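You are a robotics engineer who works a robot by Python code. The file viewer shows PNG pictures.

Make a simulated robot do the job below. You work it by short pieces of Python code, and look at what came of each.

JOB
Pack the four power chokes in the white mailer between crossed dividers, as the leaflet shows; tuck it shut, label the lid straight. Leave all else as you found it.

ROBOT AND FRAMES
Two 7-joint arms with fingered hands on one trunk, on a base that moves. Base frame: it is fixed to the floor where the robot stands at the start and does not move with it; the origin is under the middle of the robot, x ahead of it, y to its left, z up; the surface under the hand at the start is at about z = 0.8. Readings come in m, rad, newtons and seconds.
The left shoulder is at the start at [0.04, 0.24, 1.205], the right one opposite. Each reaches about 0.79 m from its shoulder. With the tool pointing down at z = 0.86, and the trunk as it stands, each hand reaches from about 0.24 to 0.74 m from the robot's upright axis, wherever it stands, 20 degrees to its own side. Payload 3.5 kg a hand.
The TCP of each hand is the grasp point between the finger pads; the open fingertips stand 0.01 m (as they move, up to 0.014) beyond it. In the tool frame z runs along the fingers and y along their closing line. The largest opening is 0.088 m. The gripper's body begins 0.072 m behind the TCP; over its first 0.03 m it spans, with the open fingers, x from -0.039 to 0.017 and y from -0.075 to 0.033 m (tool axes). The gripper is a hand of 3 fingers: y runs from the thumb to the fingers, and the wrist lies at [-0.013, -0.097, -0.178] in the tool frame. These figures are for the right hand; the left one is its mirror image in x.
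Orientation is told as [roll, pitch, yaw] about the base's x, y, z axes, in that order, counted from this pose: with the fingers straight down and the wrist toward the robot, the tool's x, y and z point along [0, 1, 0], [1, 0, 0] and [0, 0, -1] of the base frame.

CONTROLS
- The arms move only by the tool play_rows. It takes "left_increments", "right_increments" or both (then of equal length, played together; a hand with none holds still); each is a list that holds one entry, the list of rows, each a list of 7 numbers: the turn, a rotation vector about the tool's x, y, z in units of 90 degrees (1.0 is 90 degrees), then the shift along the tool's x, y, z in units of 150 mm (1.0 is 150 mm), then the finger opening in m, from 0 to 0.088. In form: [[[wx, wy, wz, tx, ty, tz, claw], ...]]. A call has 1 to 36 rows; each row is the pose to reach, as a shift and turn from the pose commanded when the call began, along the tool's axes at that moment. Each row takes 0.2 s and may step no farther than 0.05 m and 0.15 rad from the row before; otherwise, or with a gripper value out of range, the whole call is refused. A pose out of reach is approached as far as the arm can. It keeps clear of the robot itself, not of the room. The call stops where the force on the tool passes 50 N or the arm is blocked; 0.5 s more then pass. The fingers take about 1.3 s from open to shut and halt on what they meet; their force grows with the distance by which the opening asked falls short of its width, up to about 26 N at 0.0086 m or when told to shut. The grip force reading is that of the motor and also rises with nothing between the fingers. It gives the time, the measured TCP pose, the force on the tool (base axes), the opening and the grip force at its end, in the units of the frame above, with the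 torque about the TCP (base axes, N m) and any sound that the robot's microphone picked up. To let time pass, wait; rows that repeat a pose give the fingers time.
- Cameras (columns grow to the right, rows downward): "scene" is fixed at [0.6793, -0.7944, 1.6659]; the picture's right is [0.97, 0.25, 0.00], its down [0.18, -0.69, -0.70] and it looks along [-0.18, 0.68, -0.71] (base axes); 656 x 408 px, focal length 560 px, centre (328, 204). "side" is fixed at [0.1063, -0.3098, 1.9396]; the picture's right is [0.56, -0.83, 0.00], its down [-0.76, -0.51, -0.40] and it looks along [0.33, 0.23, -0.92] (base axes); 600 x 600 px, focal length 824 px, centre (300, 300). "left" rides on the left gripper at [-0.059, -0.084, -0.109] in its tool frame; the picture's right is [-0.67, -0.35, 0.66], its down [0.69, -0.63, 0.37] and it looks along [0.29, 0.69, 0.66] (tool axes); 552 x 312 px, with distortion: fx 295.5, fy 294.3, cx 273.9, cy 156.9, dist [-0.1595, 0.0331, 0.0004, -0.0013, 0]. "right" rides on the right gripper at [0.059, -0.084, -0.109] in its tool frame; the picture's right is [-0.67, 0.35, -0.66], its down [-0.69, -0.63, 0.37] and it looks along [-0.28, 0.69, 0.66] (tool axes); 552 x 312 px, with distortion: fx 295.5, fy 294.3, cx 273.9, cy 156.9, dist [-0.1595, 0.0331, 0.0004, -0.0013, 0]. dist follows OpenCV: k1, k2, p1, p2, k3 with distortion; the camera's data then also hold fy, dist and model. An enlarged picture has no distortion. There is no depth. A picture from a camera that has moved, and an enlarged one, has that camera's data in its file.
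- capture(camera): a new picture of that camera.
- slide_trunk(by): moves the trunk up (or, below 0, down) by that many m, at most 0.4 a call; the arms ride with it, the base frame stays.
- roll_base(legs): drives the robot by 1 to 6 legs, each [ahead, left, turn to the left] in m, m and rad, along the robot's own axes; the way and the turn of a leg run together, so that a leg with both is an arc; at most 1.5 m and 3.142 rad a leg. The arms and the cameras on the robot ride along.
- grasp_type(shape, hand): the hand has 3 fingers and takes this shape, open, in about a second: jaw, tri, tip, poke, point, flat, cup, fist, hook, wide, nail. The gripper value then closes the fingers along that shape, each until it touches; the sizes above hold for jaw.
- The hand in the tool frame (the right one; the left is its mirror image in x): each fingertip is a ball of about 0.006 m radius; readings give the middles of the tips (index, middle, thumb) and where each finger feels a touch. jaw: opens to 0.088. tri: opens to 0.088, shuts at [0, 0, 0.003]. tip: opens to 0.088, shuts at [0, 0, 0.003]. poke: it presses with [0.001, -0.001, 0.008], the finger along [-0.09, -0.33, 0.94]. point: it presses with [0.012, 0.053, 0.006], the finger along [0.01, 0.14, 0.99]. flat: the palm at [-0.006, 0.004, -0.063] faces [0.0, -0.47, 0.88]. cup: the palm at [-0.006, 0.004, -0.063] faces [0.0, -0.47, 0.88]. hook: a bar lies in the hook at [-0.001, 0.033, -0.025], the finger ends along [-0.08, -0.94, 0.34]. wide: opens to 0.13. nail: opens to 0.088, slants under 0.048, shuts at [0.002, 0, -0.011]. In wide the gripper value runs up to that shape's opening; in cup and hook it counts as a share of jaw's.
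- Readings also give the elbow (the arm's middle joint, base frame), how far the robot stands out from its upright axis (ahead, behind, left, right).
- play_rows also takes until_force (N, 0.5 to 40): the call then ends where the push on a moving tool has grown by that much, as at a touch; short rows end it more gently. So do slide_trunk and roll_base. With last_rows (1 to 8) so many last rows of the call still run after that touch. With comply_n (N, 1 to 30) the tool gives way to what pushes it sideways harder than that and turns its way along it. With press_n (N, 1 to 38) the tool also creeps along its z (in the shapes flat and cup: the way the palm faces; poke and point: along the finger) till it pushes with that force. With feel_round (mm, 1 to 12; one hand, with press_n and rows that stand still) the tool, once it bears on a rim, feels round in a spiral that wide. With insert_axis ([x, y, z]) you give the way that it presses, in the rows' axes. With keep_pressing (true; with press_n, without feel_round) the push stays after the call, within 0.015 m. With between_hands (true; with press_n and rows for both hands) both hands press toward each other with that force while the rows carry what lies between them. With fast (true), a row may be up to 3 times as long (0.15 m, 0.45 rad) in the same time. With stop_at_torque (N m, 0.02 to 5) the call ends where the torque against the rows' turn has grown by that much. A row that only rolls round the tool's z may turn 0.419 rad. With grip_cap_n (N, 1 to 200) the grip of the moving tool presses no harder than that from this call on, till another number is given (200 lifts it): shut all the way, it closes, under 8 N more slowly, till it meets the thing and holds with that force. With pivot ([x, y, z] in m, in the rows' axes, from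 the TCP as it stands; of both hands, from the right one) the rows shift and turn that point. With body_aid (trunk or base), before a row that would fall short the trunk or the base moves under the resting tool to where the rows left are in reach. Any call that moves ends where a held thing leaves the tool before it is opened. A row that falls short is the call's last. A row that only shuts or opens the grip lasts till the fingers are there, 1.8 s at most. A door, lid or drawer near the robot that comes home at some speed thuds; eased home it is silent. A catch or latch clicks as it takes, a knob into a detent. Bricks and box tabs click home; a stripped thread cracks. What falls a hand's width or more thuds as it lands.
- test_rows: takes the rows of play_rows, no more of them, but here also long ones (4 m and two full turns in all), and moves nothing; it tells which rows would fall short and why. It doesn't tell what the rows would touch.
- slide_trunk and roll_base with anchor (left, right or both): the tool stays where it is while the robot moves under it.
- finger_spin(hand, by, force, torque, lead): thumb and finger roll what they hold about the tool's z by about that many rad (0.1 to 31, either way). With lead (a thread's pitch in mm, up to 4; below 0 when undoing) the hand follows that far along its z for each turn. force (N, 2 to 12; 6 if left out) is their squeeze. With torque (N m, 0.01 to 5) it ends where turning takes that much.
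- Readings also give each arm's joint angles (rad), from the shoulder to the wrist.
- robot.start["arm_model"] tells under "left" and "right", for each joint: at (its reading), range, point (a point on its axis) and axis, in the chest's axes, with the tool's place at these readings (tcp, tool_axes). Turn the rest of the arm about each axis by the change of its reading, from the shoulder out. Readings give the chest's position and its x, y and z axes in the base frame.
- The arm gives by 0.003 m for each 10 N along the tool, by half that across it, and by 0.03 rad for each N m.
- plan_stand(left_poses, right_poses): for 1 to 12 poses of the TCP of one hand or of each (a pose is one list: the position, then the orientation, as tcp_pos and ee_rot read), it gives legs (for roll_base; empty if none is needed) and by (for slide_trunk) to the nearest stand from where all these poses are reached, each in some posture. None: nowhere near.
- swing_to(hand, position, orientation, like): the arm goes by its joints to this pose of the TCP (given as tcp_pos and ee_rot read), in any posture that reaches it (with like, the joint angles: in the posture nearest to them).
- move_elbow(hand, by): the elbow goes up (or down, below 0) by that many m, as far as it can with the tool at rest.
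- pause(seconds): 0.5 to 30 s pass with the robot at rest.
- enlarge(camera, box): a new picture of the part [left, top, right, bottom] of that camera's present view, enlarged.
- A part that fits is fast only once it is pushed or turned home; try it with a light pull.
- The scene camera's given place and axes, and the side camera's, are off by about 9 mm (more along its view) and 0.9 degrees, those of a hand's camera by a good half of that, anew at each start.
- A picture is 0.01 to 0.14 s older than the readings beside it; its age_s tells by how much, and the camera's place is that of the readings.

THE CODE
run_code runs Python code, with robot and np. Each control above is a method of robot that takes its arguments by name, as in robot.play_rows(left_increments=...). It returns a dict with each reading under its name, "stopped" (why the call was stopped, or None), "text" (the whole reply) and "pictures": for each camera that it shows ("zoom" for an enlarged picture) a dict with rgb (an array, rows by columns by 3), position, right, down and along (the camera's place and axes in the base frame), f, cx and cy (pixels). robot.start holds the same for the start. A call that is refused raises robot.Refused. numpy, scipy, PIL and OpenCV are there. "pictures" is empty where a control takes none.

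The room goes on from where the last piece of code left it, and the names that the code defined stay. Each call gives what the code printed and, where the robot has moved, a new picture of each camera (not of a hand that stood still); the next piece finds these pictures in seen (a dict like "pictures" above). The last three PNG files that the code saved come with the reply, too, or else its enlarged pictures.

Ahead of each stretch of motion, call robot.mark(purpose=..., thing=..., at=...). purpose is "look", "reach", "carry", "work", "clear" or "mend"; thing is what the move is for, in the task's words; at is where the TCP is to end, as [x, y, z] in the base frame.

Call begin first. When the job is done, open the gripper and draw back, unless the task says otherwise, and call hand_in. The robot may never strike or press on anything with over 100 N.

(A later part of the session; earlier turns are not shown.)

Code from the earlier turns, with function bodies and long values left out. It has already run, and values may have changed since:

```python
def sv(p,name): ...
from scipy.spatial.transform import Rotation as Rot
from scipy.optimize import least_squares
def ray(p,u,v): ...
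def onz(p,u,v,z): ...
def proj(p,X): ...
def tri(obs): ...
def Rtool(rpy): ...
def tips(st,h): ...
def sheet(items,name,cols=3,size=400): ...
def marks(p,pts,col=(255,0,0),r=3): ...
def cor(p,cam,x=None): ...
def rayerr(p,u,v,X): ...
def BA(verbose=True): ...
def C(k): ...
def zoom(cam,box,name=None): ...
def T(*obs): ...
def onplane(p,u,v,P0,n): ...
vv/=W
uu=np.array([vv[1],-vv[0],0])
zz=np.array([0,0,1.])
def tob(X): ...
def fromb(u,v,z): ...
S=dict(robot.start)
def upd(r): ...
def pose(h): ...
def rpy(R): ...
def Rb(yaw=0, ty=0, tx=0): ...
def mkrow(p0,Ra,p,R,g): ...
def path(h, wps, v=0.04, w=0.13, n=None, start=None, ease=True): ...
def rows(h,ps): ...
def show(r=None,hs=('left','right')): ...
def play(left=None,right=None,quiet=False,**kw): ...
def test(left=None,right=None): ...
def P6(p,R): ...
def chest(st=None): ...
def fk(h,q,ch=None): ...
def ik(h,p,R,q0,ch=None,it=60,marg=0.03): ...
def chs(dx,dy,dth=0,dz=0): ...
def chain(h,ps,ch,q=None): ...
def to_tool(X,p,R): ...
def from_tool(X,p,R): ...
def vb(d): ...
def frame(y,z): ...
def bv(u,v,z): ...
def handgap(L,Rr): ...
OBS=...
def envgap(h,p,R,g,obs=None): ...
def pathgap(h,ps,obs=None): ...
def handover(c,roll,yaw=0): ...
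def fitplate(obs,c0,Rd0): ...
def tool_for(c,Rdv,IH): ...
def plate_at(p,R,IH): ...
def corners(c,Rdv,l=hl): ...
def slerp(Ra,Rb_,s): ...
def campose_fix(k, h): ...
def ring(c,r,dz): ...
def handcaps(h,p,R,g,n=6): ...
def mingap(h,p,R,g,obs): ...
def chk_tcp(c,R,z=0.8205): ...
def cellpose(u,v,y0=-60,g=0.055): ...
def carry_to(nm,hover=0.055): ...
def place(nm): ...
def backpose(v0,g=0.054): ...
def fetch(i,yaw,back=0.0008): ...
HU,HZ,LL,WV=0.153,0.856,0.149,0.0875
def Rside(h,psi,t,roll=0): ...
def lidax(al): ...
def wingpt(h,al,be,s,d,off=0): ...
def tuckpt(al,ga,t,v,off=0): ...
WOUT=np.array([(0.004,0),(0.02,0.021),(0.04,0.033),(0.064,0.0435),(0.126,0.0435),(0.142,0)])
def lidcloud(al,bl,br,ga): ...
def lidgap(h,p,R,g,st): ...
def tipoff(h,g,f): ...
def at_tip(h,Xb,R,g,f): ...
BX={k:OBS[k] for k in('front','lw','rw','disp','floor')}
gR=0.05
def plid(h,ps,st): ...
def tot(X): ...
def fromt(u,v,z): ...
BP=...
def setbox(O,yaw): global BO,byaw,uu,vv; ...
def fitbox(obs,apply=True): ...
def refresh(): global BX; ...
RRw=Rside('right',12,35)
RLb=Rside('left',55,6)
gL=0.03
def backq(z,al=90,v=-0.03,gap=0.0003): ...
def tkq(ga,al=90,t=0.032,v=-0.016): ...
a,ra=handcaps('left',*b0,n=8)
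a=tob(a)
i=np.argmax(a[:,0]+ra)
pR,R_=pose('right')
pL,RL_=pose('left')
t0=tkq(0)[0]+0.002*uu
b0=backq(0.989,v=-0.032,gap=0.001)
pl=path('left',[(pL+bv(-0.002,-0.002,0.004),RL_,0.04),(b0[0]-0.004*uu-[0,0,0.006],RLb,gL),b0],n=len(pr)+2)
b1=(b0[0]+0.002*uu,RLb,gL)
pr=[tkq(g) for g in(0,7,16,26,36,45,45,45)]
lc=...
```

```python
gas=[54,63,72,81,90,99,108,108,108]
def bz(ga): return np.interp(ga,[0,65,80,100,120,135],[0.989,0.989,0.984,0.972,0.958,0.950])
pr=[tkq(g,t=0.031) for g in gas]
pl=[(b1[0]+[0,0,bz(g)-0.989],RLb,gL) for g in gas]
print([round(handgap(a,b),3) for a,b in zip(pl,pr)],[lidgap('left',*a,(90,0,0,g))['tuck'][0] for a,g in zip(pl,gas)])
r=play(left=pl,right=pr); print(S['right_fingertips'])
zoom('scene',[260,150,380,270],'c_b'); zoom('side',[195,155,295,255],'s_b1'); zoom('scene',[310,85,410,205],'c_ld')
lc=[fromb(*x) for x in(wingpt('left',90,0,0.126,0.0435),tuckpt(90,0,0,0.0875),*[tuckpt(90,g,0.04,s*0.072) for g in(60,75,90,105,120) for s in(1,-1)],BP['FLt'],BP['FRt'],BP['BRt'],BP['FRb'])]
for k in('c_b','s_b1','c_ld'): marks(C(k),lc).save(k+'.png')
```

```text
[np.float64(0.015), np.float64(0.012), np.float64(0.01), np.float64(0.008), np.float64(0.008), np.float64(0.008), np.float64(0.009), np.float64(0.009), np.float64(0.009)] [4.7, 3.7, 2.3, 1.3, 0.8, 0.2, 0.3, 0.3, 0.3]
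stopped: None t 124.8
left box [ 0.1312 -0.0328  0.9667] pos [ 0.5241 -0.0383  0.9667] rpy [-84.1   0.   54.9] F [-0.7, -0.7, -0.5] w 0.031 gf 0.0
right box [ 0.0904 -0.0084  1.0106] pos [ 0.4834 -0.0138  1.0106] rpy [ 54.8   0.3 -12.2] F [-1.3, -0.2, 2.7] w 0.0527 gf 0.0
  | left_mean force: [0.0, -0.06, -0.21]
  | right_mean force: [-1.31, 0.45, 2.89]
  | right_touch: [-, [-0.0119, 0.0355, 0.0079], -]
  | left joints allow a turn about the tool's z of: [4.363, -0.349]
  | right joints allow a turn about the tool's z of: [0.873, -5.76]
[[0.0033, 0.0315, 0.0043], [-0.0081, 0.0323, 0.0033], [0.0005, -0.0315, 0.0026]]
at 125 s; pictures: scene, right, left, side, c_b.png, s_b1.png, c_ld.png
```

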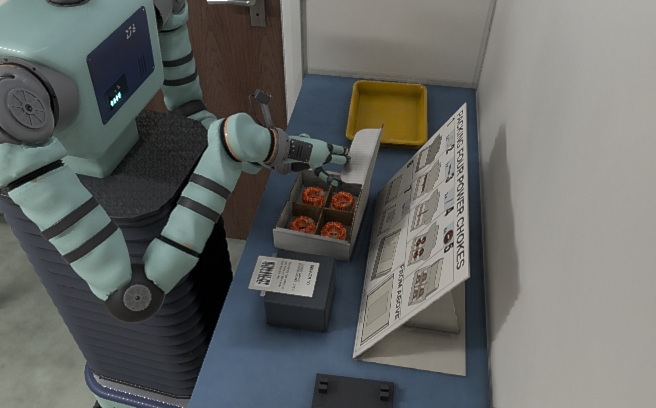

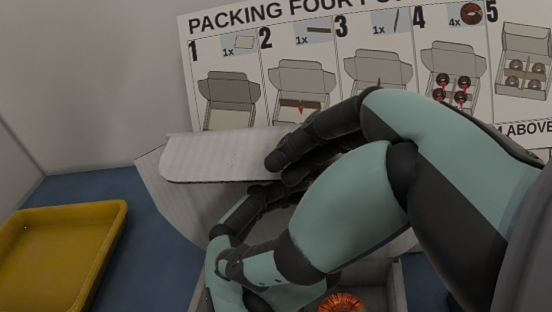

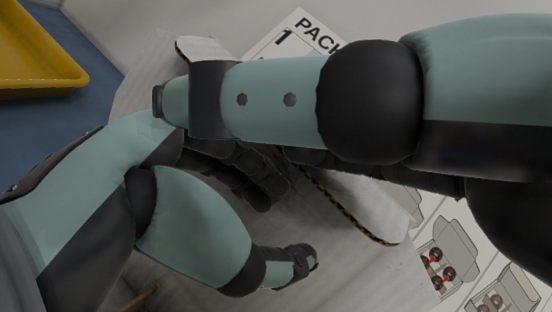

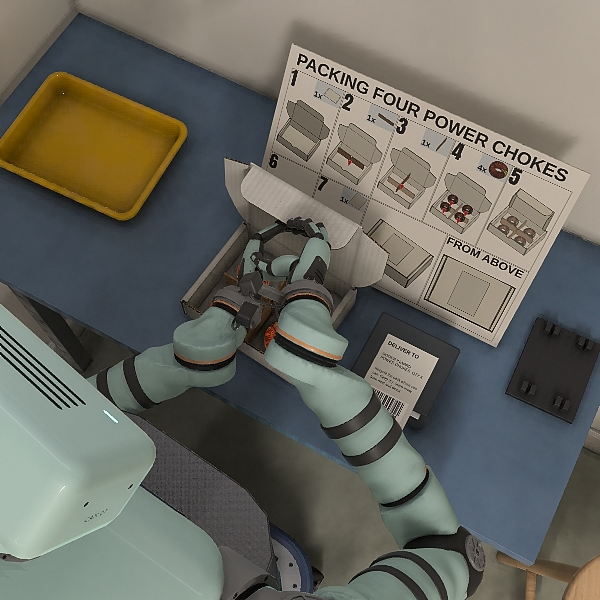

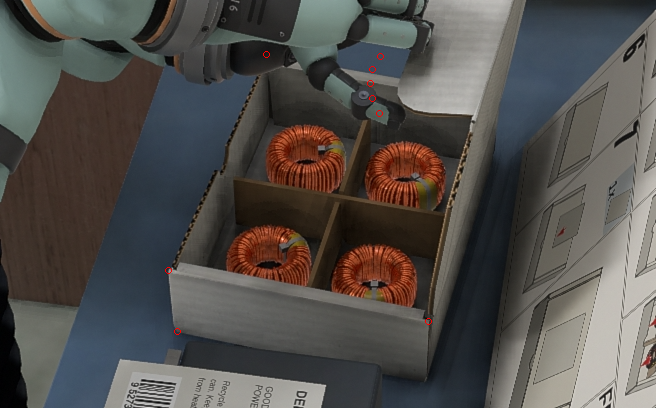

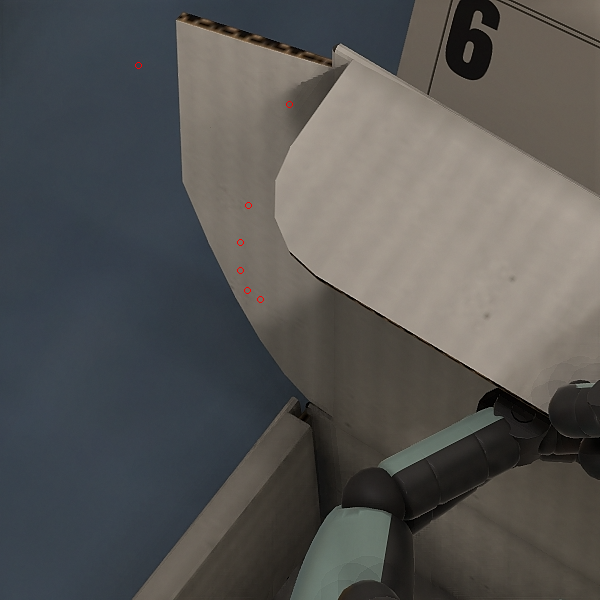

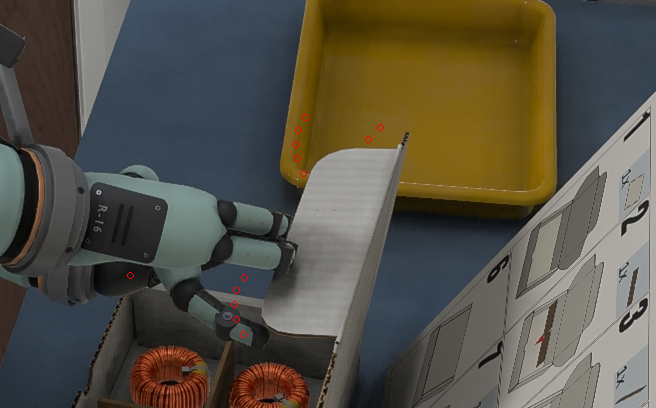

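```python
def fitang(obs,x0):
    def res(x):
        out=[]
        for f,k,u,v in obs:
            e,L=rayerr(C(k),u,v,fromb(*f(x))); out+=list(e*L*1000)
        return np.array(out)
    s=least_squares(res,x0); print(s.x.round(1),s.fun.round(1)); return s.x
for n,o in {'wingL':[('s_b1',179,16),('c_ld',407,132)],'lidTL':[('s_b1',336,47),('c_ld',398,149)],'tuck tip':[('s_b1',322,280),('c_ld',303,177)],'tuck c':[('s_b1',289,251),('c_ld',312,163)],'tuck s':[('s_b1',275,180),('c_ld',332,151)],'tuck root':[('s_b1',351,63),('c_ld',394,150)]}.items():
    X,e=T(*o); print(n,tob(X),e)
p,R=pose('right'); print(tob(from_tool([-0.0119,0.0355,0.0079],p,R)))
```

```text
wingL [0.1689 0.1315 0.9815] [0.0, 0.0]
lidTL [0.1713 0.0881 1.0018] [0.0011, 0.0011]
tuck tip [0.1229 0.0578 0.9957] [0.0025, 0.0025]
tuck c [0.1249 0.068  0.9978] [0.0013, 0.0013]
tuck s [0.1351 0.0787 1.0014] [0.0024, 0.0024]
tuck root [0.1692 0.0825 1.0043] [0.0003, 0.0003]
[ 0.125  -0.0162  0.9961]
at 125 s; pictures: none, as the robot has not moved
```

```python
def Rfwd(yaw,dip,roll=0):
    a=np.radians(yaw); d=np.radians(dip); hd=bv(np.cos(a),np.sin(a),0)
    return frame(hd*np.sin(d)+zz*np.cos(d),hd*np.cos(d)-zz*np.sin(d))@Rot.from_euler('z',roll,degrees=True).as_matrix()
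def tuckpt(al,ga,t,v,off=0):
    dl,n=lidax(al); g=np.radians(ga)
    return np.array([HU,v,HZ])+LL*dl+t*(np.cos(g)*dl+np.sin(g)*n)+off*(np.sin(g)*dl-np.cos(g)*n)
def lidcloud(al,bl,br,ga):
    o={}
    dl,n=lidax(al); o['lid']=np.array([np.array([HU,v,HZ])+s*dl for s in np.arange(0,LL+1e-4,LL/50) for v in np.arange(-WV,WV+1e-4,0.0035)])
    for h,b in(('left',bl),('right',br)):
        o['w'+h[0]]=np.array([wingpt(h,al,b,s,d) for s in np.arange(0.004,0.142,0.002) for d in np.linspace(0,np.interp(s,WOUT[:,0],WOUT[:,1]),14)])
    o['tuck']=np.array([tuckpt(al,ga,t,v) for t in np.linspace(0,0.045,15) for v in np.linspace(-1,1,50)*np.interp(t,[0,0.028,0.04,0.045],[0.082,0.082,0.074,0.062])])
    return o
def backer(h,R,g,vc,z,al=90,gap=0.0):
    p=fromb(0.12,vc,z)
    for _ in range(4):
        a,ra=handcaps(h,p,R,g,n=8); a=tob(a); n=lidax(al)[1]; d=(a-[HU,0,HZ])@n-ra-0.0015; i=d.argmin()
        p=p+uu*(d[i]-gap)/np.sin(np.radians(al))+vv*(vc-a[i,1])
    return p,R,g
gB=0.004
RLk=Rfwd(-58,30); RRw=Rside('right',10,30)
def wq(h,be,al=90,s=0.104,d=0.034,R=None,g=0.05,off=0.0075): return (at_tip(h,wingpt(h,al,be,s,d,off),R,g,'i'),R,g)
for be,vc in[(0,-0.081),(30,-0.081),(50,-0.078),(70,-0.072),(90,-0.066),(110,-0.058)]:
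    b=backer('left',RLk,gB,vc,0.925); q=wq('right',be,R=RRw)
    print(be,tob(b[0]),lidgap('left',*b,(90,0,be,95)),lidgap('right',*q,(90,0,be,95))['wr'],round(handgap(b,q),3))
print(envgap('left',*b,BX),envgap('right',*q,BX))
for q_,e,elb in chain('left',[b[:2]],chest()): print('  L',q_.round(2),round(e,4),tob(elb).round(2))
pL,RL_=pose('left'); pR,R_=pose('right')
b=backer('left',RLk,gB,-0.075,0.925,gap=0.012)
pl=path('left',[(pL+bv(-0.015,0.002,-0.015),slerp(RL_,RLk,0.08),0.02),(fromb(0.10,-0.04,0.928),slerp(RL_,RLk,0.55),gB),b],v=0.03)
w0=wq('right',0,R=RRw)[0]+0.016*uu
pr=path('right',[(pR+bv(-0.002,0,0.016),R_,0.05),(fromb(0.10,-0.05,1.04),R_,0.05),(fromb(0.138,-0.125,1.025),RRw,0.05),(w0+bv(0,-0.004,0.025),RRw,0.05),(w0,RRw,0.05)],v=0.03,n=len(pl))
print(len(pl),len(pr))
for st in[(90,0,0,80),(90,0,0,100),(96,0,0,95)]: print(plid('left',pl[1:],st),plid('right',pr[1:],st))
print(pathgap('left',pl,BX),min(handgap(pl[min(i,len(pl)-1)],pr[min(i,len(pr)-1)]) for i in range(len(pl))))
t=test(left=pl,right=pr)
```

```text
0 [ 0.1308 -0.0781  0.925 ] {'lid': (0.1, 4), 'wl': (54.7, 10), 'wr': (2.1, 4), 'tuck': (5.1, 9)} (-1.4, 5) 0.027
30 [ 0.1308 -0.0781  0.925 ] {'lid': (0.1, 4), 'wl': (54.7, 10), 'wr': (2.1, 4), 'tuck': (5.1, 9)} (-0.1, 2) 0.029
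50 [ 0.1308 -0.0751  0.925 ] {'lid': (0.2, 4), 'wl': (54.1, 10), 'wr': (4.1, 4), 'tuck': (5.1, 9)} (0.0, 2) 0.024
70 [ 0.1308 -0.0691  0.925 ] {'lid': (0.3, 4), 'wl': (53.2, 10), 'wr': (8.8, 4), 'tuck': (5.1, 9)} (0.1, 2) 0.022
90 [ 0.1308 -0.0631  0.925 ] {'lid': (0.1, 4), 'wl': (52.6, 10), 'wr': (8.6, 1), 'tuck': (5.1, 9)} (0.2, 2) 0.017
110 [ 0.1308 -0.0551  0.925 ] {'lid': (0.3, 4), 'wl': (52.4, 10), 'wr': (6.2, 1), 'tuck': (5.1, 9)} (0.1, 2) 0.014
{'front': 0.031, 'lw': 0.033, 'rw': 0.064, 'floor': 0.084, 'disp': 0.093} {'front': 0.106, 'lw': 0.187, 'rw': 0.084, 'floor': 0.138, 'disp': 0.08}
  L [ 1.02  0.86 -1.6   1.7  -1.44 -0.8   2.97] 0.0245 [-0.08  0.34  1.1 ]
17 17
{'lid': (12.1, 4), 'wl': (65.5, 10), 'wr': (15.5, 4), 'tuck': (20.5, 3)} {'lid': (18.3, 5), 'wl': (100.8, 2), 'wr': (14.5, 5), 'tuck': (-1.1, 5)}
{'lid': (12.1, 4), 'wl': (65.5, 10), 'wr': (15.5, 4), 'tuck': (5.6, 3)} {'lid': (18.3, 5), 'wl': (100.8, 2), 'wr': (14.5, 5), 'tuck': (10.9, 5)}
{'lid': (21.1, 4), 'wl': (72.2, 3), 'wr': (23.6, 4), 'tuck': (20.1, 3)} {'lid': (25.7, 5), 'wl': (106.3, 2), 'wr': (1.8, 5), 'tuck': (6.2, 5)}
{'front': 0.008, 'lw': 0.008, 'rw': 0.057, 'floor': 0.048, 'disp': 0.08} 0.02331895948413755
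left hand would fall short: row 10, 11, 12, 13, 14 (row 10: joint 7 at its end (1 is at the shoulder); short by 0.004 m and 0.122 rad; another posture of the arm reaches the last pose; with body_aid the robot looks for a place from which the rows are in reach)
left fingertips at the last pose, as now bent (base frame): [[0.514, -0.092, 0.941], [0.526, -0.084, 0.941], [0.507, -0.07, 0.905]]
right fingertips at the last pose, as now bent (base frame): [[0.569, -0.126, 0.958], [0.569, -0.133, 0.947], [0.507, -0.118, 0.955]]
at 125 s; pictures: scene, side
```

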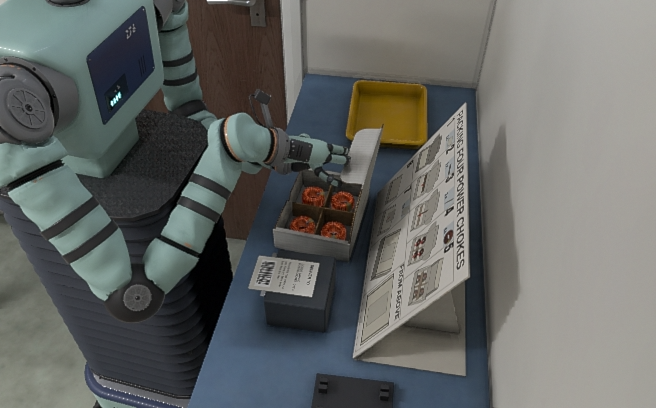

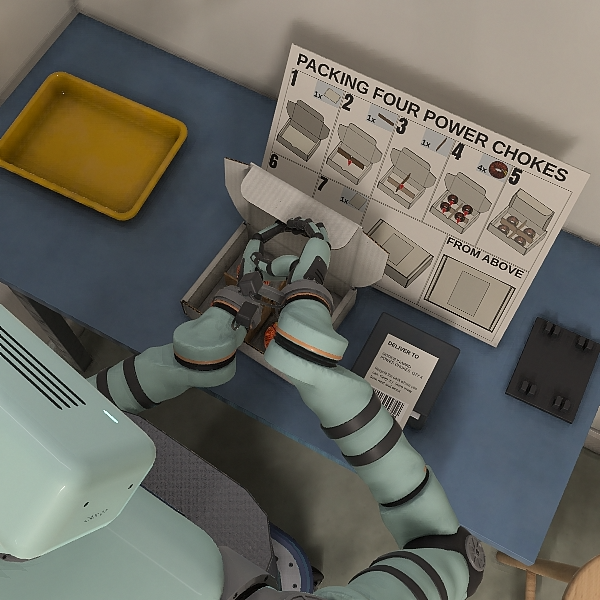

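```python
print(S['left_joint angles'],S['right_joint angles'])
for yaw in(-35,-50,-62):
  for dip in(30,42):
    for roll in(0,-30,30):
        Rk=Rfwd(yaw,dip,roll); b=backer('left',Rk,gB,-0.081,0.92); b2=backer('left',Rk,gB,-0.062,0.92)
        g=lidgap('left',*b,(90,0,45,95)); g2=lidgap('left',*b2,(90,0,105,95)); eg=envgap('left',*b,BX)
        ps=[(pL+bv(-0.02,0.002,-0.02),slerp(RL_,Rk,0.1),0.02),(fromb(0.10,-0.04,0.925),slerp(RL_,Rk,0.55),gB),b]
        q_,e,elb=chain('left',[x[:2] for x in ps],chest())[-1]
        tt=robot.test_rows(left_increments=[rows('left',path('left',ps,v=0.03))])['text'].split('\n')[0][:110]
        print(yaw,dip,roll,'wr',g['wr'][0],g2['wr'][0],'tuck',g['tuck'][0],'wl',g['wl'][0],'env',min(eg.values()),q_.round(1),round(e,3),tt)
```

```text
[0.072, 0.002, -0.627, 1.929, -0.836, -0.927, 2.733] [0.639, 0.387, -0.782, 2.152, 0.562, -1.44, 2.211]
-35 30 0 wr 2.2 -0.2 tuck 14.7 wl 117.6 env 0.028 [ 0.5  0.5 -1.   1.8 -1.1 -0.6  2. ] 0.0 every row is in reach
-35 30 -30 wr -1.4 -5.1 tuck 17.5 wl 134.5 env 0.035 [ 0.4  0.3 -0.9  1.8 -0.9 -0.9  2.1] 0.0 every row is in reach
-35 30 30 wr -1.6 -3.2 tuck 16.0 wl 77.9 env 0.009 [ 0.6  0.7 -1.1  1.7 -1.5 -0.3  2. ] 0.0 every row is in reach
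-35 42 0 wr 2.2 -1.7 tuck 5.3 wl 116.6 env 0.05 [ 0.7  0.6 -1.1  1.9 -0.5 -0.8  1.7] 0.0 every row is in reach
-35 42 -30 wr -1.0 -3.9 tuck 6.5 wl 135.8 env 0.05 [ 0.4  0.3 -0.9  1.9 -0.4 -1.1  1.8] 0.0 every row is in reach
-35 42 30 wr 2.1 0.7 tuck 5.5 wl 72.8 env 0.043 [ 0.9  0.8 -1.4  1.8 -0.8 -0.4  1.7] 0.0 every row is in reach
-50 30 0 wr 2.2 3.1 tuck 13.1 wl 77.2 env 0.025 [ 0.6  0.6 -1.1  1.7 -1.7 -0.4  2.7] 0.0 every row is in reach
-50 30 -30 wr 2.1 -1.8 tuck 14.4 wl 114.5 env 0.032 [ 0.5  0.5 -1.   1.8 -0.9 -0.6  2.3] 0.0 every row is in reach
-50 30 30 wr -0.1 3.0 tuck 13.4 wl 36.0 env 0.013 [ 1.1  0.8 -1.6  1.6 -1.8 -0.7  2.9] 0.0 left hand would fall short: row 9, 10, 11, 12, 13, 14, 15, 16, 17 (row 9: joint 7 at its end (1 is at the shou
-50 42 0 wr 2.2 3.2 tuck -0.0 wl 76.4 env 0.051 [ 0.8  0.8 -1.2  1.8 -0.8 -0.4  2. ] 0.0 every row is in reach
-50 42 -30 wr 2.2 -1.3 tuck 0.6 wl 116.6 env 0.05 [ 0.6  0.6 -1.1  1.9 -0.4 -0.8  1.9] 0.0 every row is in reach
-50 42 30 wr -2.6 2.3 tuck -5.2 wl 32.9 env 0.046 [ 1.   0.8 -1.4  1.7 -2.1 -0.3  3. ] 0.0 every row is in reach
-62 30 0 wr 2.2 6.3 tuck 8.2 wl 43.3 env 0.025 [ 1.   0.8 -1.6  1.6 -1.5 -0.7  3. ] 0.042 left hand would fall short: row 8, 9, 10, 11, 12, 13, 14, 15, 16, 17, 18 (row 8: joint 7 at its end (1 is at t
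-62 30 -30 wr 2.1 0.7 tuck 9.5 wl 87.9 env 0.031 [ 0.5  0.6 -1.   1.7 -1.3 -0.3  2.6] 0.0 every row is in reach
-62 30 30 wr 1.2 6.8 tuck 9.3 wl 1.3 env 0.014 [ 1.3  0.7 -1.9  1.6 -1.7 -0.9  3. ] 0.03 left hand would fall short: row 7, 8, 9, 10, 11, 12, 13, 14, 15, 16, 17, 18, 19, 20, 21, 22, 23 (row 7: joint 
-62 42 0 wr 2.2 6.4 tuck -5.0 wl 42.8 env 0.053 [ 1.   0.8 -1.4  1.7 -1.7 -0.3  3. ] 0.0 every row is in reach
-62 42 -30 wr -6.8 -7.3 tuck -3.9 wl 92.9 env 0.05 [ 0.7  0.7 -1.2  1.8 -0.5 -0.5  2.1] 0.0 every row is in reach
-62 42 30 wr -11.1 -30.0 tuck -23.7 wl 93.8 env 0.029 [ 1.5  0.3 -2.   1.3 -1.4 -0.6  3. ] 0.024 left hand would fall short: row 8, 9, 10, 11, 12, 13, 14, 15, 16, 17, 18, 19, 20, 21, 22, 23 (row 8: joint 7 a
at 125 s; pictures: scene, side
```

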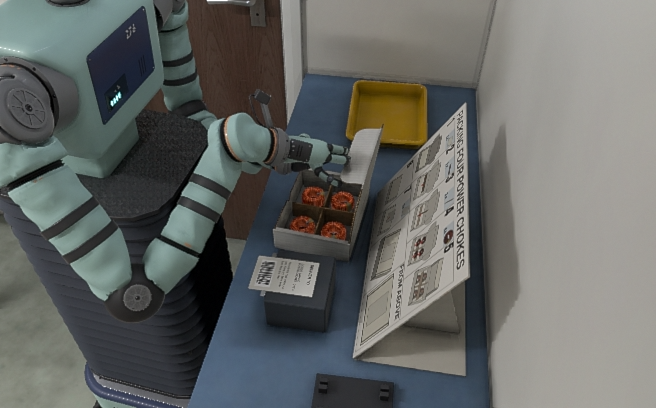

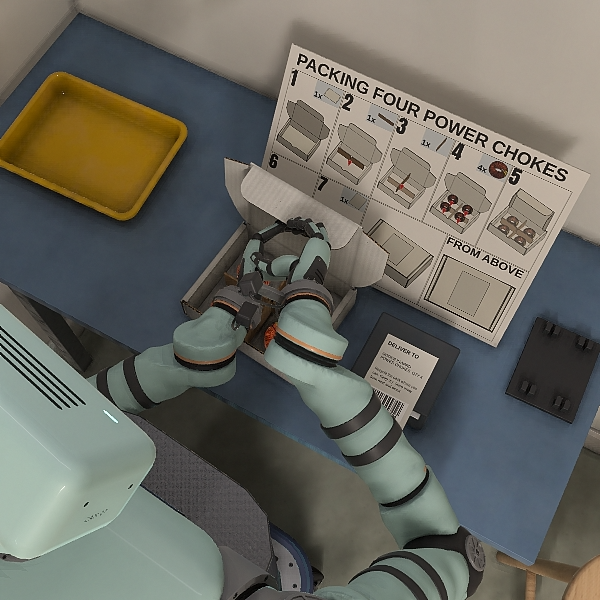

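```python
RLk=Rfwd(-42,32)
b=backer('left',RLk,gB,-0.078,0.922,gap=0.008)
pl=path('left',[(pL+bv(-0.015,0.002,-0.010),slerp(RL_,RLk,0.08),0.02),(fromb(0.10,-0.04,0.942),slerp(RL_,RLk,0.55),gB),b],v=0.03)
pr=path('right',[(pR+bv(-0.002,0,0.022),R_,0.05),(fromb(0.105,-0.055,1.045),R_,0.05),(fromb(0.141,-0.125,1.028),RRw,0.05),(w0+bv(0.002,-0.004,0.025),RRw,0.05),(w0+0.002*uu,RRw,0.05)],v=0.03,n=len(pl))
for st in[(90,0,0,75),(90,0,0,100),(96,0,0,95)]: print(plid('left',pl[1:],st),plid('right',pr[1:],st))
print(len(pl),pathgap('left',pl,BX),min(handgap(pl[min(i,len(pl)-1)],pr[min(i,len(pr)-1)]) for i in range(len(pl))))
t=test(left=pl,right=pr)
if 'every row' in t['text']:
    robot.mark(purpose='reach',thing='right wing of the mailer lid',at=[float(a) for a in w0])
    r=play(left=pl,right=pr); print(S['left_joint angles'])
    zoom('scene',[260,150,380,270],'c_b'); zoom('side',[195,155,295,255],'s_b1'); zoom('scene',[310,85,410,205],'c_ld')
    lc=[fromb(*x) for x in(wingpt('left',90,0,0.126,0.0435),tuckpt(90,0,0,0.0875),*[tuckpt(90,g,0.045,s*0.06) for g in(45,60,75,90,105) for s in(1,-1)],BP['FLt'],BP['FRt'],BP['BRt'],BP['FRb'])]
    for k in('c_b','s_b1','c_ld'): marks(C(k),lc).save(k+'.png')
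```

```text
{'lid': (8.1, 4), 'wl': (67.6, 3), 'wr': (10.5, 4), 'tuck': (27.5, 3)} {'lid': (22.2, 5), 'wl': (102.0, 2), 'wr': (16.4, 5), 'tuck': (-0.4, 5)}
{'lid': (8.1, 4), 'wl': (67.6, 3), 'wr': (10.5, 4), 'tuck': (9.7, 3)} {'lid': (22.2, 5), 'wl': (102.0, 2), 'wr': (16.4, 5), 'tuck': (14.9, 5)}
{'lid': (16.8, 4), 'wl': (73.3, 3), 'wr': (18.5, 4), 'tuck': (22.3, 0)} {'lid': (27.5, 5), 'wl': (107.5, 2), 'wr': (3.2, 5), 'tuck': (10.0, 5)}
16 {'front': 0.033, 'lw': 0.039, 'rw': 0.052, 'floor': 0.077, 'disp': 0.072} 0.01698039634724581
every row is in reach
left fingertips at the last pose, as now bent (base frame): [[0.522, -0.097, 0.938], [0.531, -0.087, 0.938], [0.508, -0.077, 0.902]]
right fingertips at the last pose, as now bent (base frame): [[0.571, -0.126, 0.958], [0.571, -0.133, 0.947], [0.509, -0.118, 0.955]]
stopped: None t 128.4
left box [ 0.1235 -0.0771  0.9216] pos [ 0.5163 -0.0826  0.9216] rpy [  0.3 -57.9 -42.5] F [-0.4, 0.3, -0.2] w 0.0037 gf 0.0
right box [ 0.1473 -0.1206  0.9566] pos [ 0.54   -0.1262  0.9566] rpy [ 60.    0.1 -10. ] F [0.0, -0.5, 0.2] w 0.0523 gf 0.2
  | left joints allow a turn about the tool's z of: [2.967, -1.571]
  | right joints allow a turn about the tool's z of: [1.222, -5.76]
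[0.55, 0.63, -1.065, 1.815, -1.161, -0.508, 2.122]
at 128 s; pictures: scene, right, left, side, c_b.png, s_b1.png, c_ld.png
```

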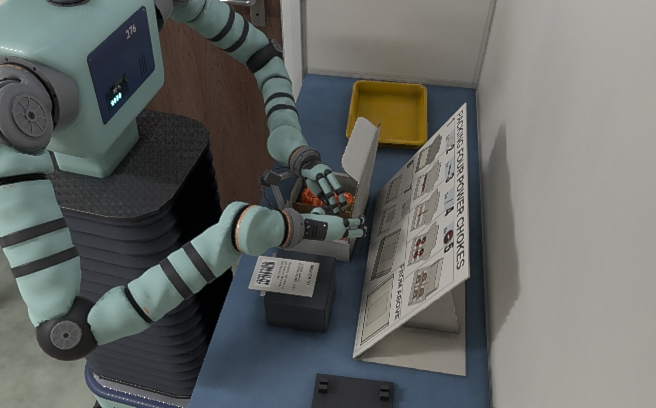

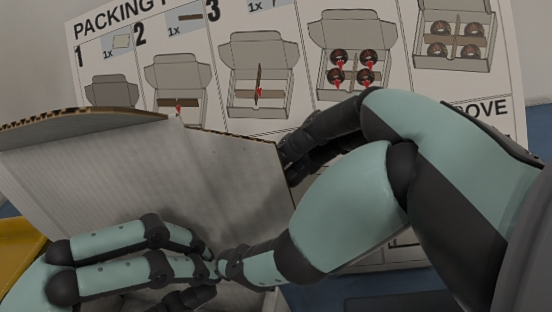

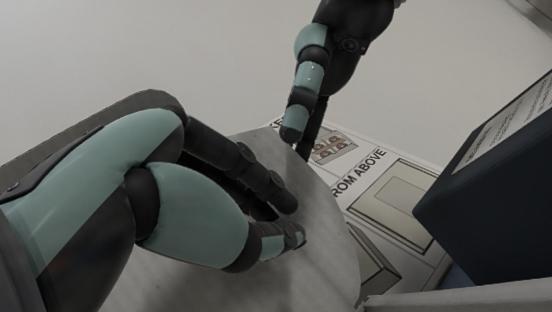

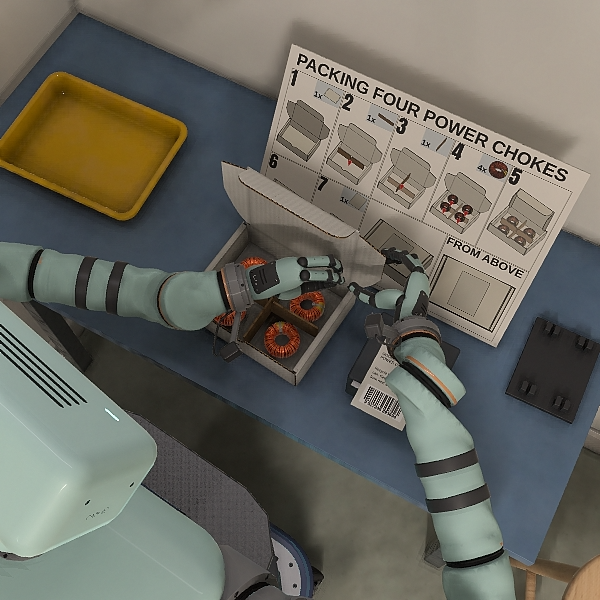

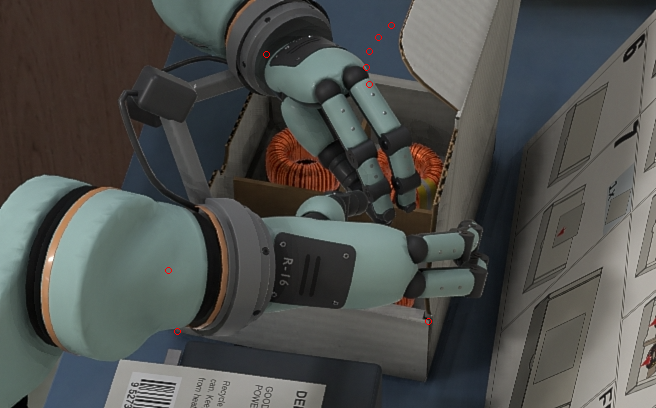

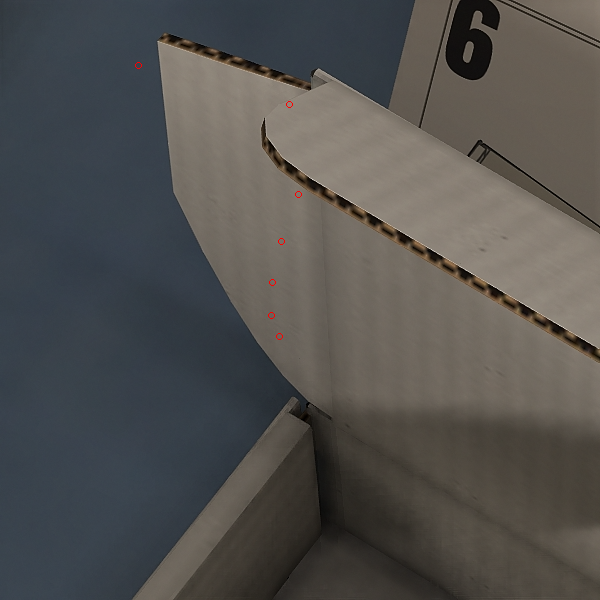

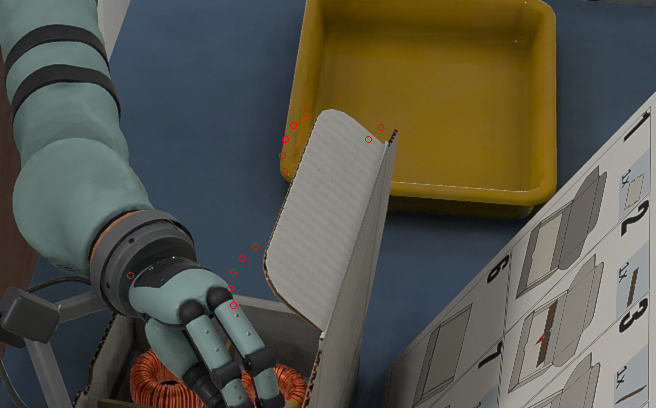

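```python
for n,o in {'wingL':[('s_b1',161,37),('c_ld',396,131)],'lidTL':[('s_b1',315,73),('c_ld',386,144)],'tuck tip':[('s_b1',283,172),('c_ld',318,119)]}.items():
    X,e=T(*o); print(n,tob(X),e)
AL=92.5
def bk(be): return backer('left',RLk,gB,np.interp(be,[0,35,50,70,90,110],[-0.081,-0.081,-0.078,-0.071,-0.064,-0.054]),0.922,al=AL,gap=-0.002)
bes=[-4,0,8,18,29,40,51,62,62,62]
pr=[wq('right',be,al=AL,R=RRw) for be in bes]
pl=[bk(be) for be in bes]
pL,RL_=pose('left'); pl[0]=((pL+pl[0][0]*2)/3,RLk,gB)
pR,R_=pose('right'); pr[0]=((pR+pr[0][0])/2,RRw,0.05)
print([lidgap('left',*a,(AL,0,max(be,0),60))['wr'][0] for a,be in zip(pl,bes)],min(handgap(a,b_) for a,b_ in zip(pl,pr)))
robot.mark(purpose='work',thing='right wing of the mailer lid',at=[float(a) for a in wq('right',100,al=AL,R=RRw)[0]])
r=play(left=pl,right=pr); print(S['right_fingertips'])
zoom('scene',[260,150,380,270],'c_b'); zoom('side',[260,200,420,400],'s_b1'); zoom('right',[120,80,400,312],'r_b')
lc=[fromb(*x) for x in(*[wingpt('right',AL,g,0.126,0.0435) for g in(0,15,30,45,60)],tuckpt(AL,0,0,-0.0875),BP['FLt'],BP['FRt'],BP['BRt'],BP['FRb'])]
for k in('c_b','s_b1','r_b'): marks(C(k),lc).save(k+'.png')
```

```text
wingL [0.1623 0.1317 0.981 ] [0.0001, 0.0001]
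lidTL [0.1633 0.0882 1.0032] [0.0002, 0.0002]
tuck tip [0.1268 0.0686 1.0287] [0.0008, 0.0008]
[4.7, 0.6, 0.6, 0.6, 0.6, 1.3, 3.2, 5.9, 5.9, 5.9] 0.01704050198136143
stopped: None t 130.9
left box [ 0.1328 -0.0771  0.9218] pos [ 0.5256 -0.0826  0.9218] rpy [  0.2 -57.9 -42.5] F [-4.0, -0.6, -0.6] w 0.0036 gf 0.0
right box [ 0.0988 -0.1107  0.9586] pos [ 0.4916 -0.1161  0.9586] rpy [ 59.8   0.2 -10.3] F [3.8, -1.5, -0.9] w 0.0501 gf 0.1
  | left_mean force: [-4.21, -1.12, 0.08]
  | left_touch: [-, [0.0139, 0.0216, -0.0011], -]
  | right_mean force: [3.69, -0.83, -0.07]
  | right_touch: [[0.0072, 0.0287, 0.0045], -, -]
  | left joints allow a turn about the tool's z of: [3.142, -1.571]
  | right joints allow a turn about the tool's z of: [1.047, -5.585]
[[0.0058, 0.0325, 0.0027], [-0.0087, 0.0292, 0.0031], [0.0005, -0.0315, 0.0026]]
at 131 s; pictures: scene, right, left, side, c_b.png, s_b1.png, r_b.png
```

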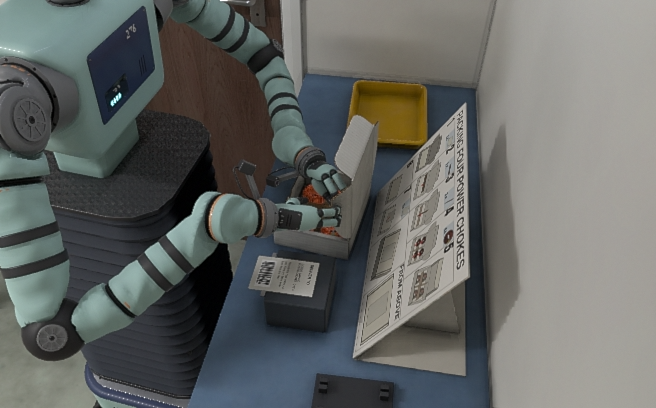

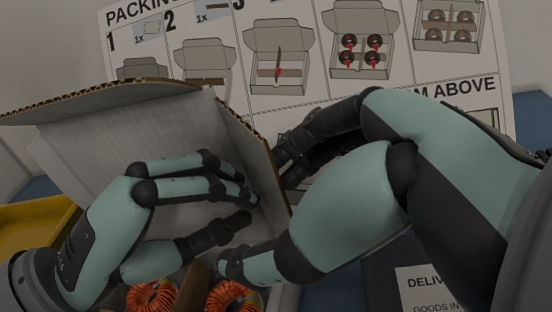

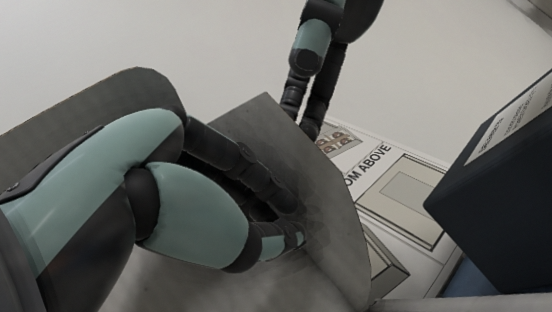

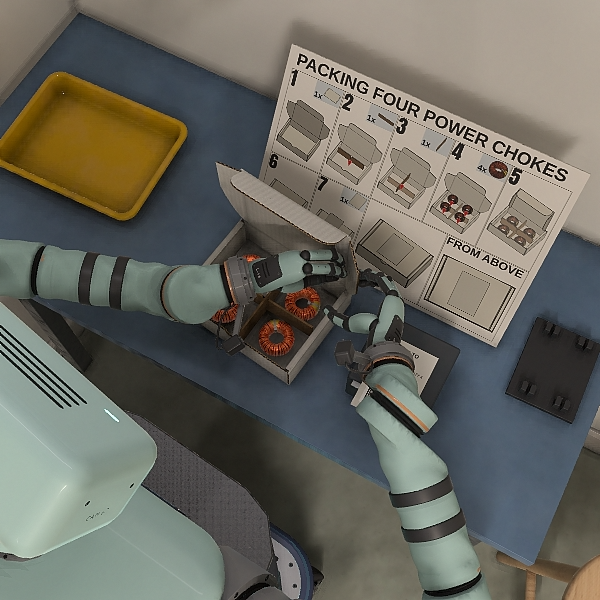

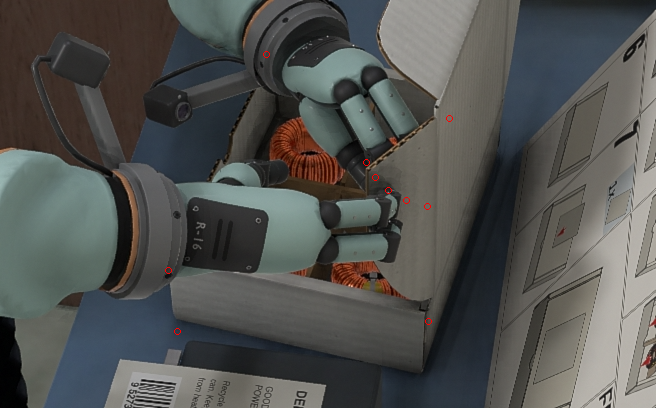

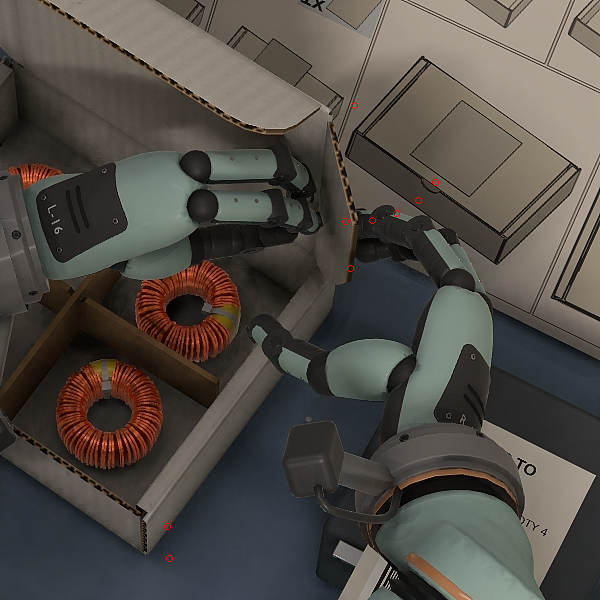

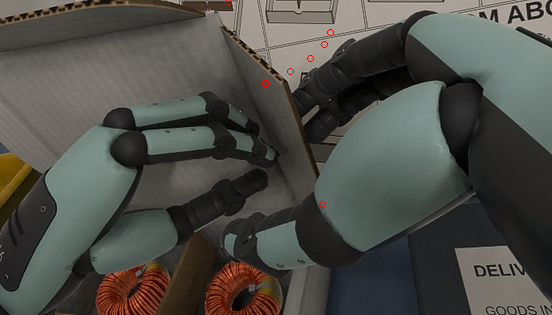

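```python
fitbox([('FRt','s_b1',145,517),('FRb','s_b1',146,552),('FRb','c_b',173,315),('BRt','c_b',424,309),('BRb','c_b',422,372)]); refresh()
for n,o in {'wing tip':[('s_b1',356,221),('c_b',371,168),('r_b',289,88)],'lidTR':[('s_b1',331,112),('c_b',437,103),('r_b',217,18)],'wing root':[('s_b1',330,125),('c_b',435,117),('r_b',223,29)]}.items():
    X,e=T(*o); print(n,tob(X),e)
print(tob(tips(S,'right')),tob(tips(S,'left')))
print(tob(from_tool([0.0139,0.0216,-0.0011],*pose('left'))),tob(from_tool([0.0072,0.0287,0.0045],*pose('right'))))
```

```text
box [0.3913 0.0058] yaw -1.41 res [-1.1  1.6 -0.3  0.4  2.3  1.   0.1  0.7 -0.1 -0.6]
centre moved by [0.0091 0.0128 0.    ]
wing tip [ 0.1284 -0.1218  0.9807] [0.0015, 0.0029, 0.0042]
lidTR [ 0.1551 -0.0884  1.0038] [0.0005, 0.003, 0.0032]
wing root [ 0.1541 -0.09    0.9969] [0.0008, 0.0016, 0.0019]
[[ 0.1362 -0.1192  0.9622]
 [ 0.1319 -0.1255  0.9494]
 [ 0.0725 -0.112   0.9578]] [[ 0.1382 -0.0935  0.9271]
 [ 0.1474 -0.0823  0.9258]
 [ 0.1356 -0.084   0.9134]]
[ 0.1535 -0.0815  0.9407] [ 0.1328 -0.1163  0.9625]
at 131 s; pictures: none, as the robot has not moved
```

```python
AL=91
RLk=pose('left')[1]; RRw=pose('right')[1]
def nest(h,R,be,al,z=0.922,gw=0.0005,gl=-0.002):
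    sg=-1 if h=='left' else 1; w='wr' if h=='left' else 'wl'
    st=(al,0,be,60) if h=='left' else (al,be,60,60)
    vc=0.081
    for _ in range(40):
        b=backer(h,R,gB,sg*vc,z,al=al,gap=gl)
        hw_=('right' if h=='left' else 'left')
        a,ra=handcaps(h,*b,n=8); a=tob(a); o=wingpt(hw_,al,be,0,0); m=wingpt(hw_,al,be,0,0,1)-o; wd=wingpt(hw_,al,be,0,1)-o
        dd=(a-o)@wd; k=(dd>0.004)&(dd<0.046)
        gap=(-(a[k]-o)@m-ra[k]-0.0015).min() if k.any() else 1
        if gap>=gw: break
        vc-=0.0008
    return b
bes=[52,61,70,79,88,97,106,106,106]
pr=[wq('right',be,al=AL,R=RRw,d=0.034) for be in bes]
pl=[nest('left',RLk,be-8,AL) for be in bes]
print(tob(pose('left')[0]),tob(pose('right')[0])); print(np.c_[tob([a[0] for a in pl]),tob([a[0] for a in pr])],min(handgap(a,b_) for a,b_ in zip(pl,pr)))
r=play(left=pl,right=pr); print(S['right_fingertips'])
zoom('scene',[260,150,380,270],'c_b'); zoom('side',[240,200,420,400],'s_b1'); zoom('right',[120,80,400,312],'r_b')
lc=[fromb(*x) for x in(*[wingpt('right',AL,g,0.126,0.0435) for g in(60,75,90,105)],tuckpt(AL,0,0,-0.0875),BP['FLt'],BP['FRt'],BP['BRt'],BP['FRb'])]
for k in('c_b','s_b1','r_b'): marks(C(k),lc).save(k+'.png')
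```

```text
[ 0.1364 -0.085   0.9218] [ 0.1033 -0.1193  0.9586]
[[ 0.1335 -0.0817  0.922   0.1012 -0.1146  0.9577]
 [ 0.1335 -0.0817  0.922   0.0973 -0.1108  0.9577]
 [ 0.1335 -0.0801  0.922   0.094  -0.1065  0.9578]
 [ 0.1335 -0.0769  0.922   0.0915 -0.1016  0.9578]
 [ 0.1335 -0.0737  0.922   0.0897 -0.0965  0.9579]
 [ 0.1335 -0.0697  0.922   0.0887 -0.0911  0.9579]
 [ 0.1335 -0.0665  0.922   0.0886 -0.0856  0.9579]
 [ 0.1335 -0.0665  0.922   0.0886 -0.0856  0.9579]
 [ 0.1335 -0.0665  0.922   0.0886 -0.0856  0.9579]] 0.002716381254586845
stopped: None t 133.2
left box [ 0.1353 -0.0625  0.9222] pos [ 0.525  -0.0601  0.9222] rpy [  0.1 -57.9 -42.4] F [-2.0, 4.7, -0.5] w 0.003 gf 0.2
right box [ 0.0906 -0.0868  0.9579] pos [ 0.4797 -0.0833  0.9579] rpy [ 59.9   0.3 -10.6] F [2.9, -5.9, -0.8] w 0.0501 gf 0.2
  | left_mean force: [-2.61, 4.47, -0.08]
  | left_touch: [[-0.0081, 0.0064, 0.0103], -, -]
  | right_mean force: [2.79, -6.04, -0.7]
  | right_touch: [[0.0078, 0.0311, 0.0095], -, -]
  | left joints allow a turn about the tool's z of: [3.142, -1.571]
  | right joints allow a turn about the tool's z of: [1.047, -5.411]
[[0.0049, 0.0291, 0.0022], [-0.0112, 0.0313, 0.0028], [0.0005, -0.0315, 0.0026]]
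at 133 s; pictures: scene, right, left, side, c_b.png, s_b1.png, r_b.png
```

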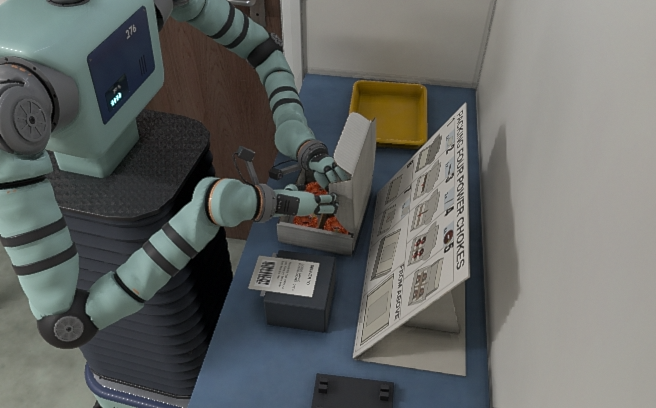

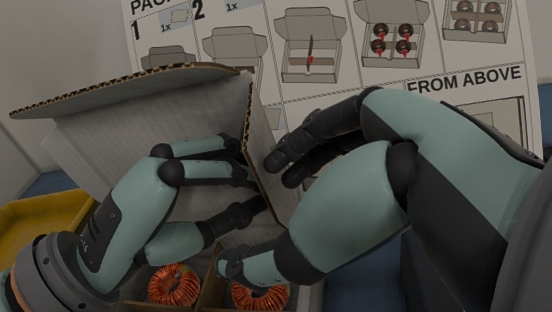

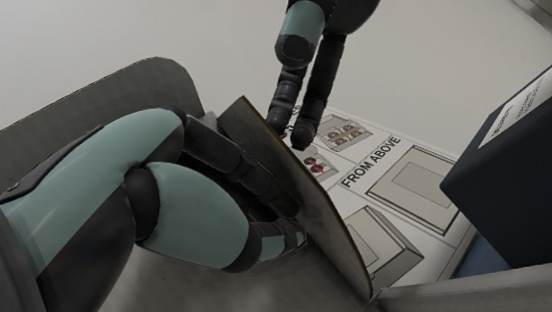

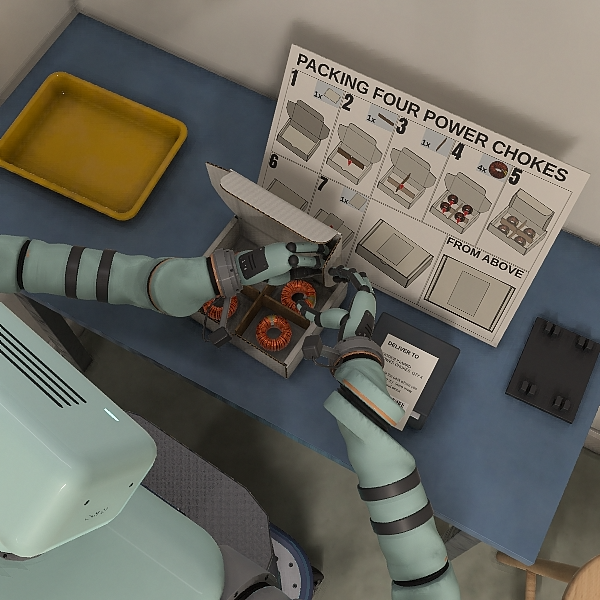

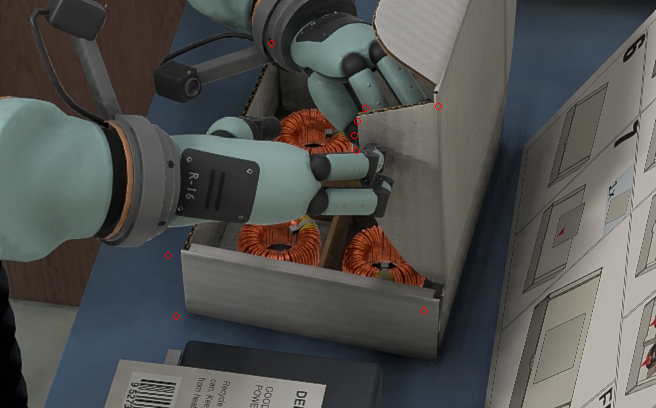

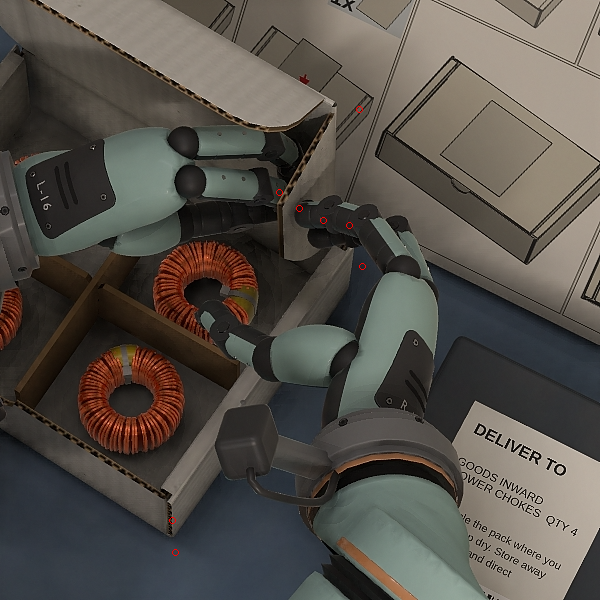

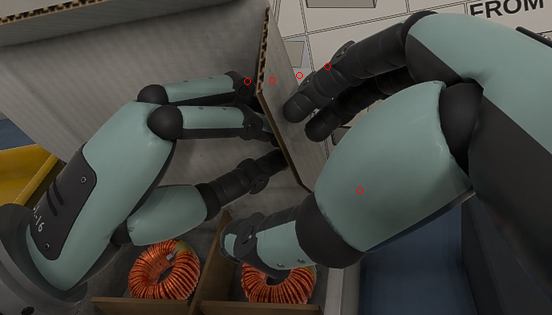

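```python
fitbox([('FRt','s_b1',172,502),('FRb','s_b1',173,536),('FRt','c_b',182,251),('FRb','c_b',186,311),('BRt','c_b',440,299),('BRb','c_b',437,360)]); refresh()
for n,o in {'wing tip':[('s_b1',281,198),('c_b',358,115)],'lidTR':[('s_b1',333,102),('c_b',437,90)],'wing root':[('s_b1',330,114),('c_b',433,102)]}.items():
    X,e=T(*o); print(n,tob(X),e)
print(tob(tips(S,'right')),tob(tips(S,'left')))
print(tob(from_tool([-0.0081,0.0064,0.0103],*pose('left'))),tob(from_tool([0.0078,0.0311,0.0095],*pose('right'))))
print('leaflet foot',tob([fromt(0.191,v,0.807) for v in(-0.1,0,0.105)]))
```

```text
box [0.3943 0.0112] yaw 0.48 res [-0.6  0.6  0.1  0.1 -0.3  0.1  2.1  0.6 -0.5 -0.1 -0.4 -0.2]
centre moved by [0.0129 0.0205 0.    ]
wing tip [ 0.1051 -0.088   0.9808] [0.0016, 0.0016]
lidTR [ 0.1462 -0.0867  1.0056] [0.0, 0.0]
wing root [ 0.1445 -0.0867  0.9969] [0.0002, 0.0002]
[[ 0.114  -0.0966  0.9609]
 [ 0.1147 -0.1044  0.9467]
 [ 0.0542 -0.0868  0.9572]] [[ 0.1307 -0.0811  0.9253]
 [ 0.142  -0.0708  0.9277]
 [ 0.1293 -0.0714  0.9138]]
[ 0.1335 -0.0866  0.9221] [ 0.1175 -0.0893  0.9597]
leaflet foot [[ 0.1881 -0.1115  0.807 ]
 [ 0.1795 -0.0119  0.807 ]
 [ 0.1705  0.0928  0.807 ]]
at 133 s; pictures: none, as the robot has not moved
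```

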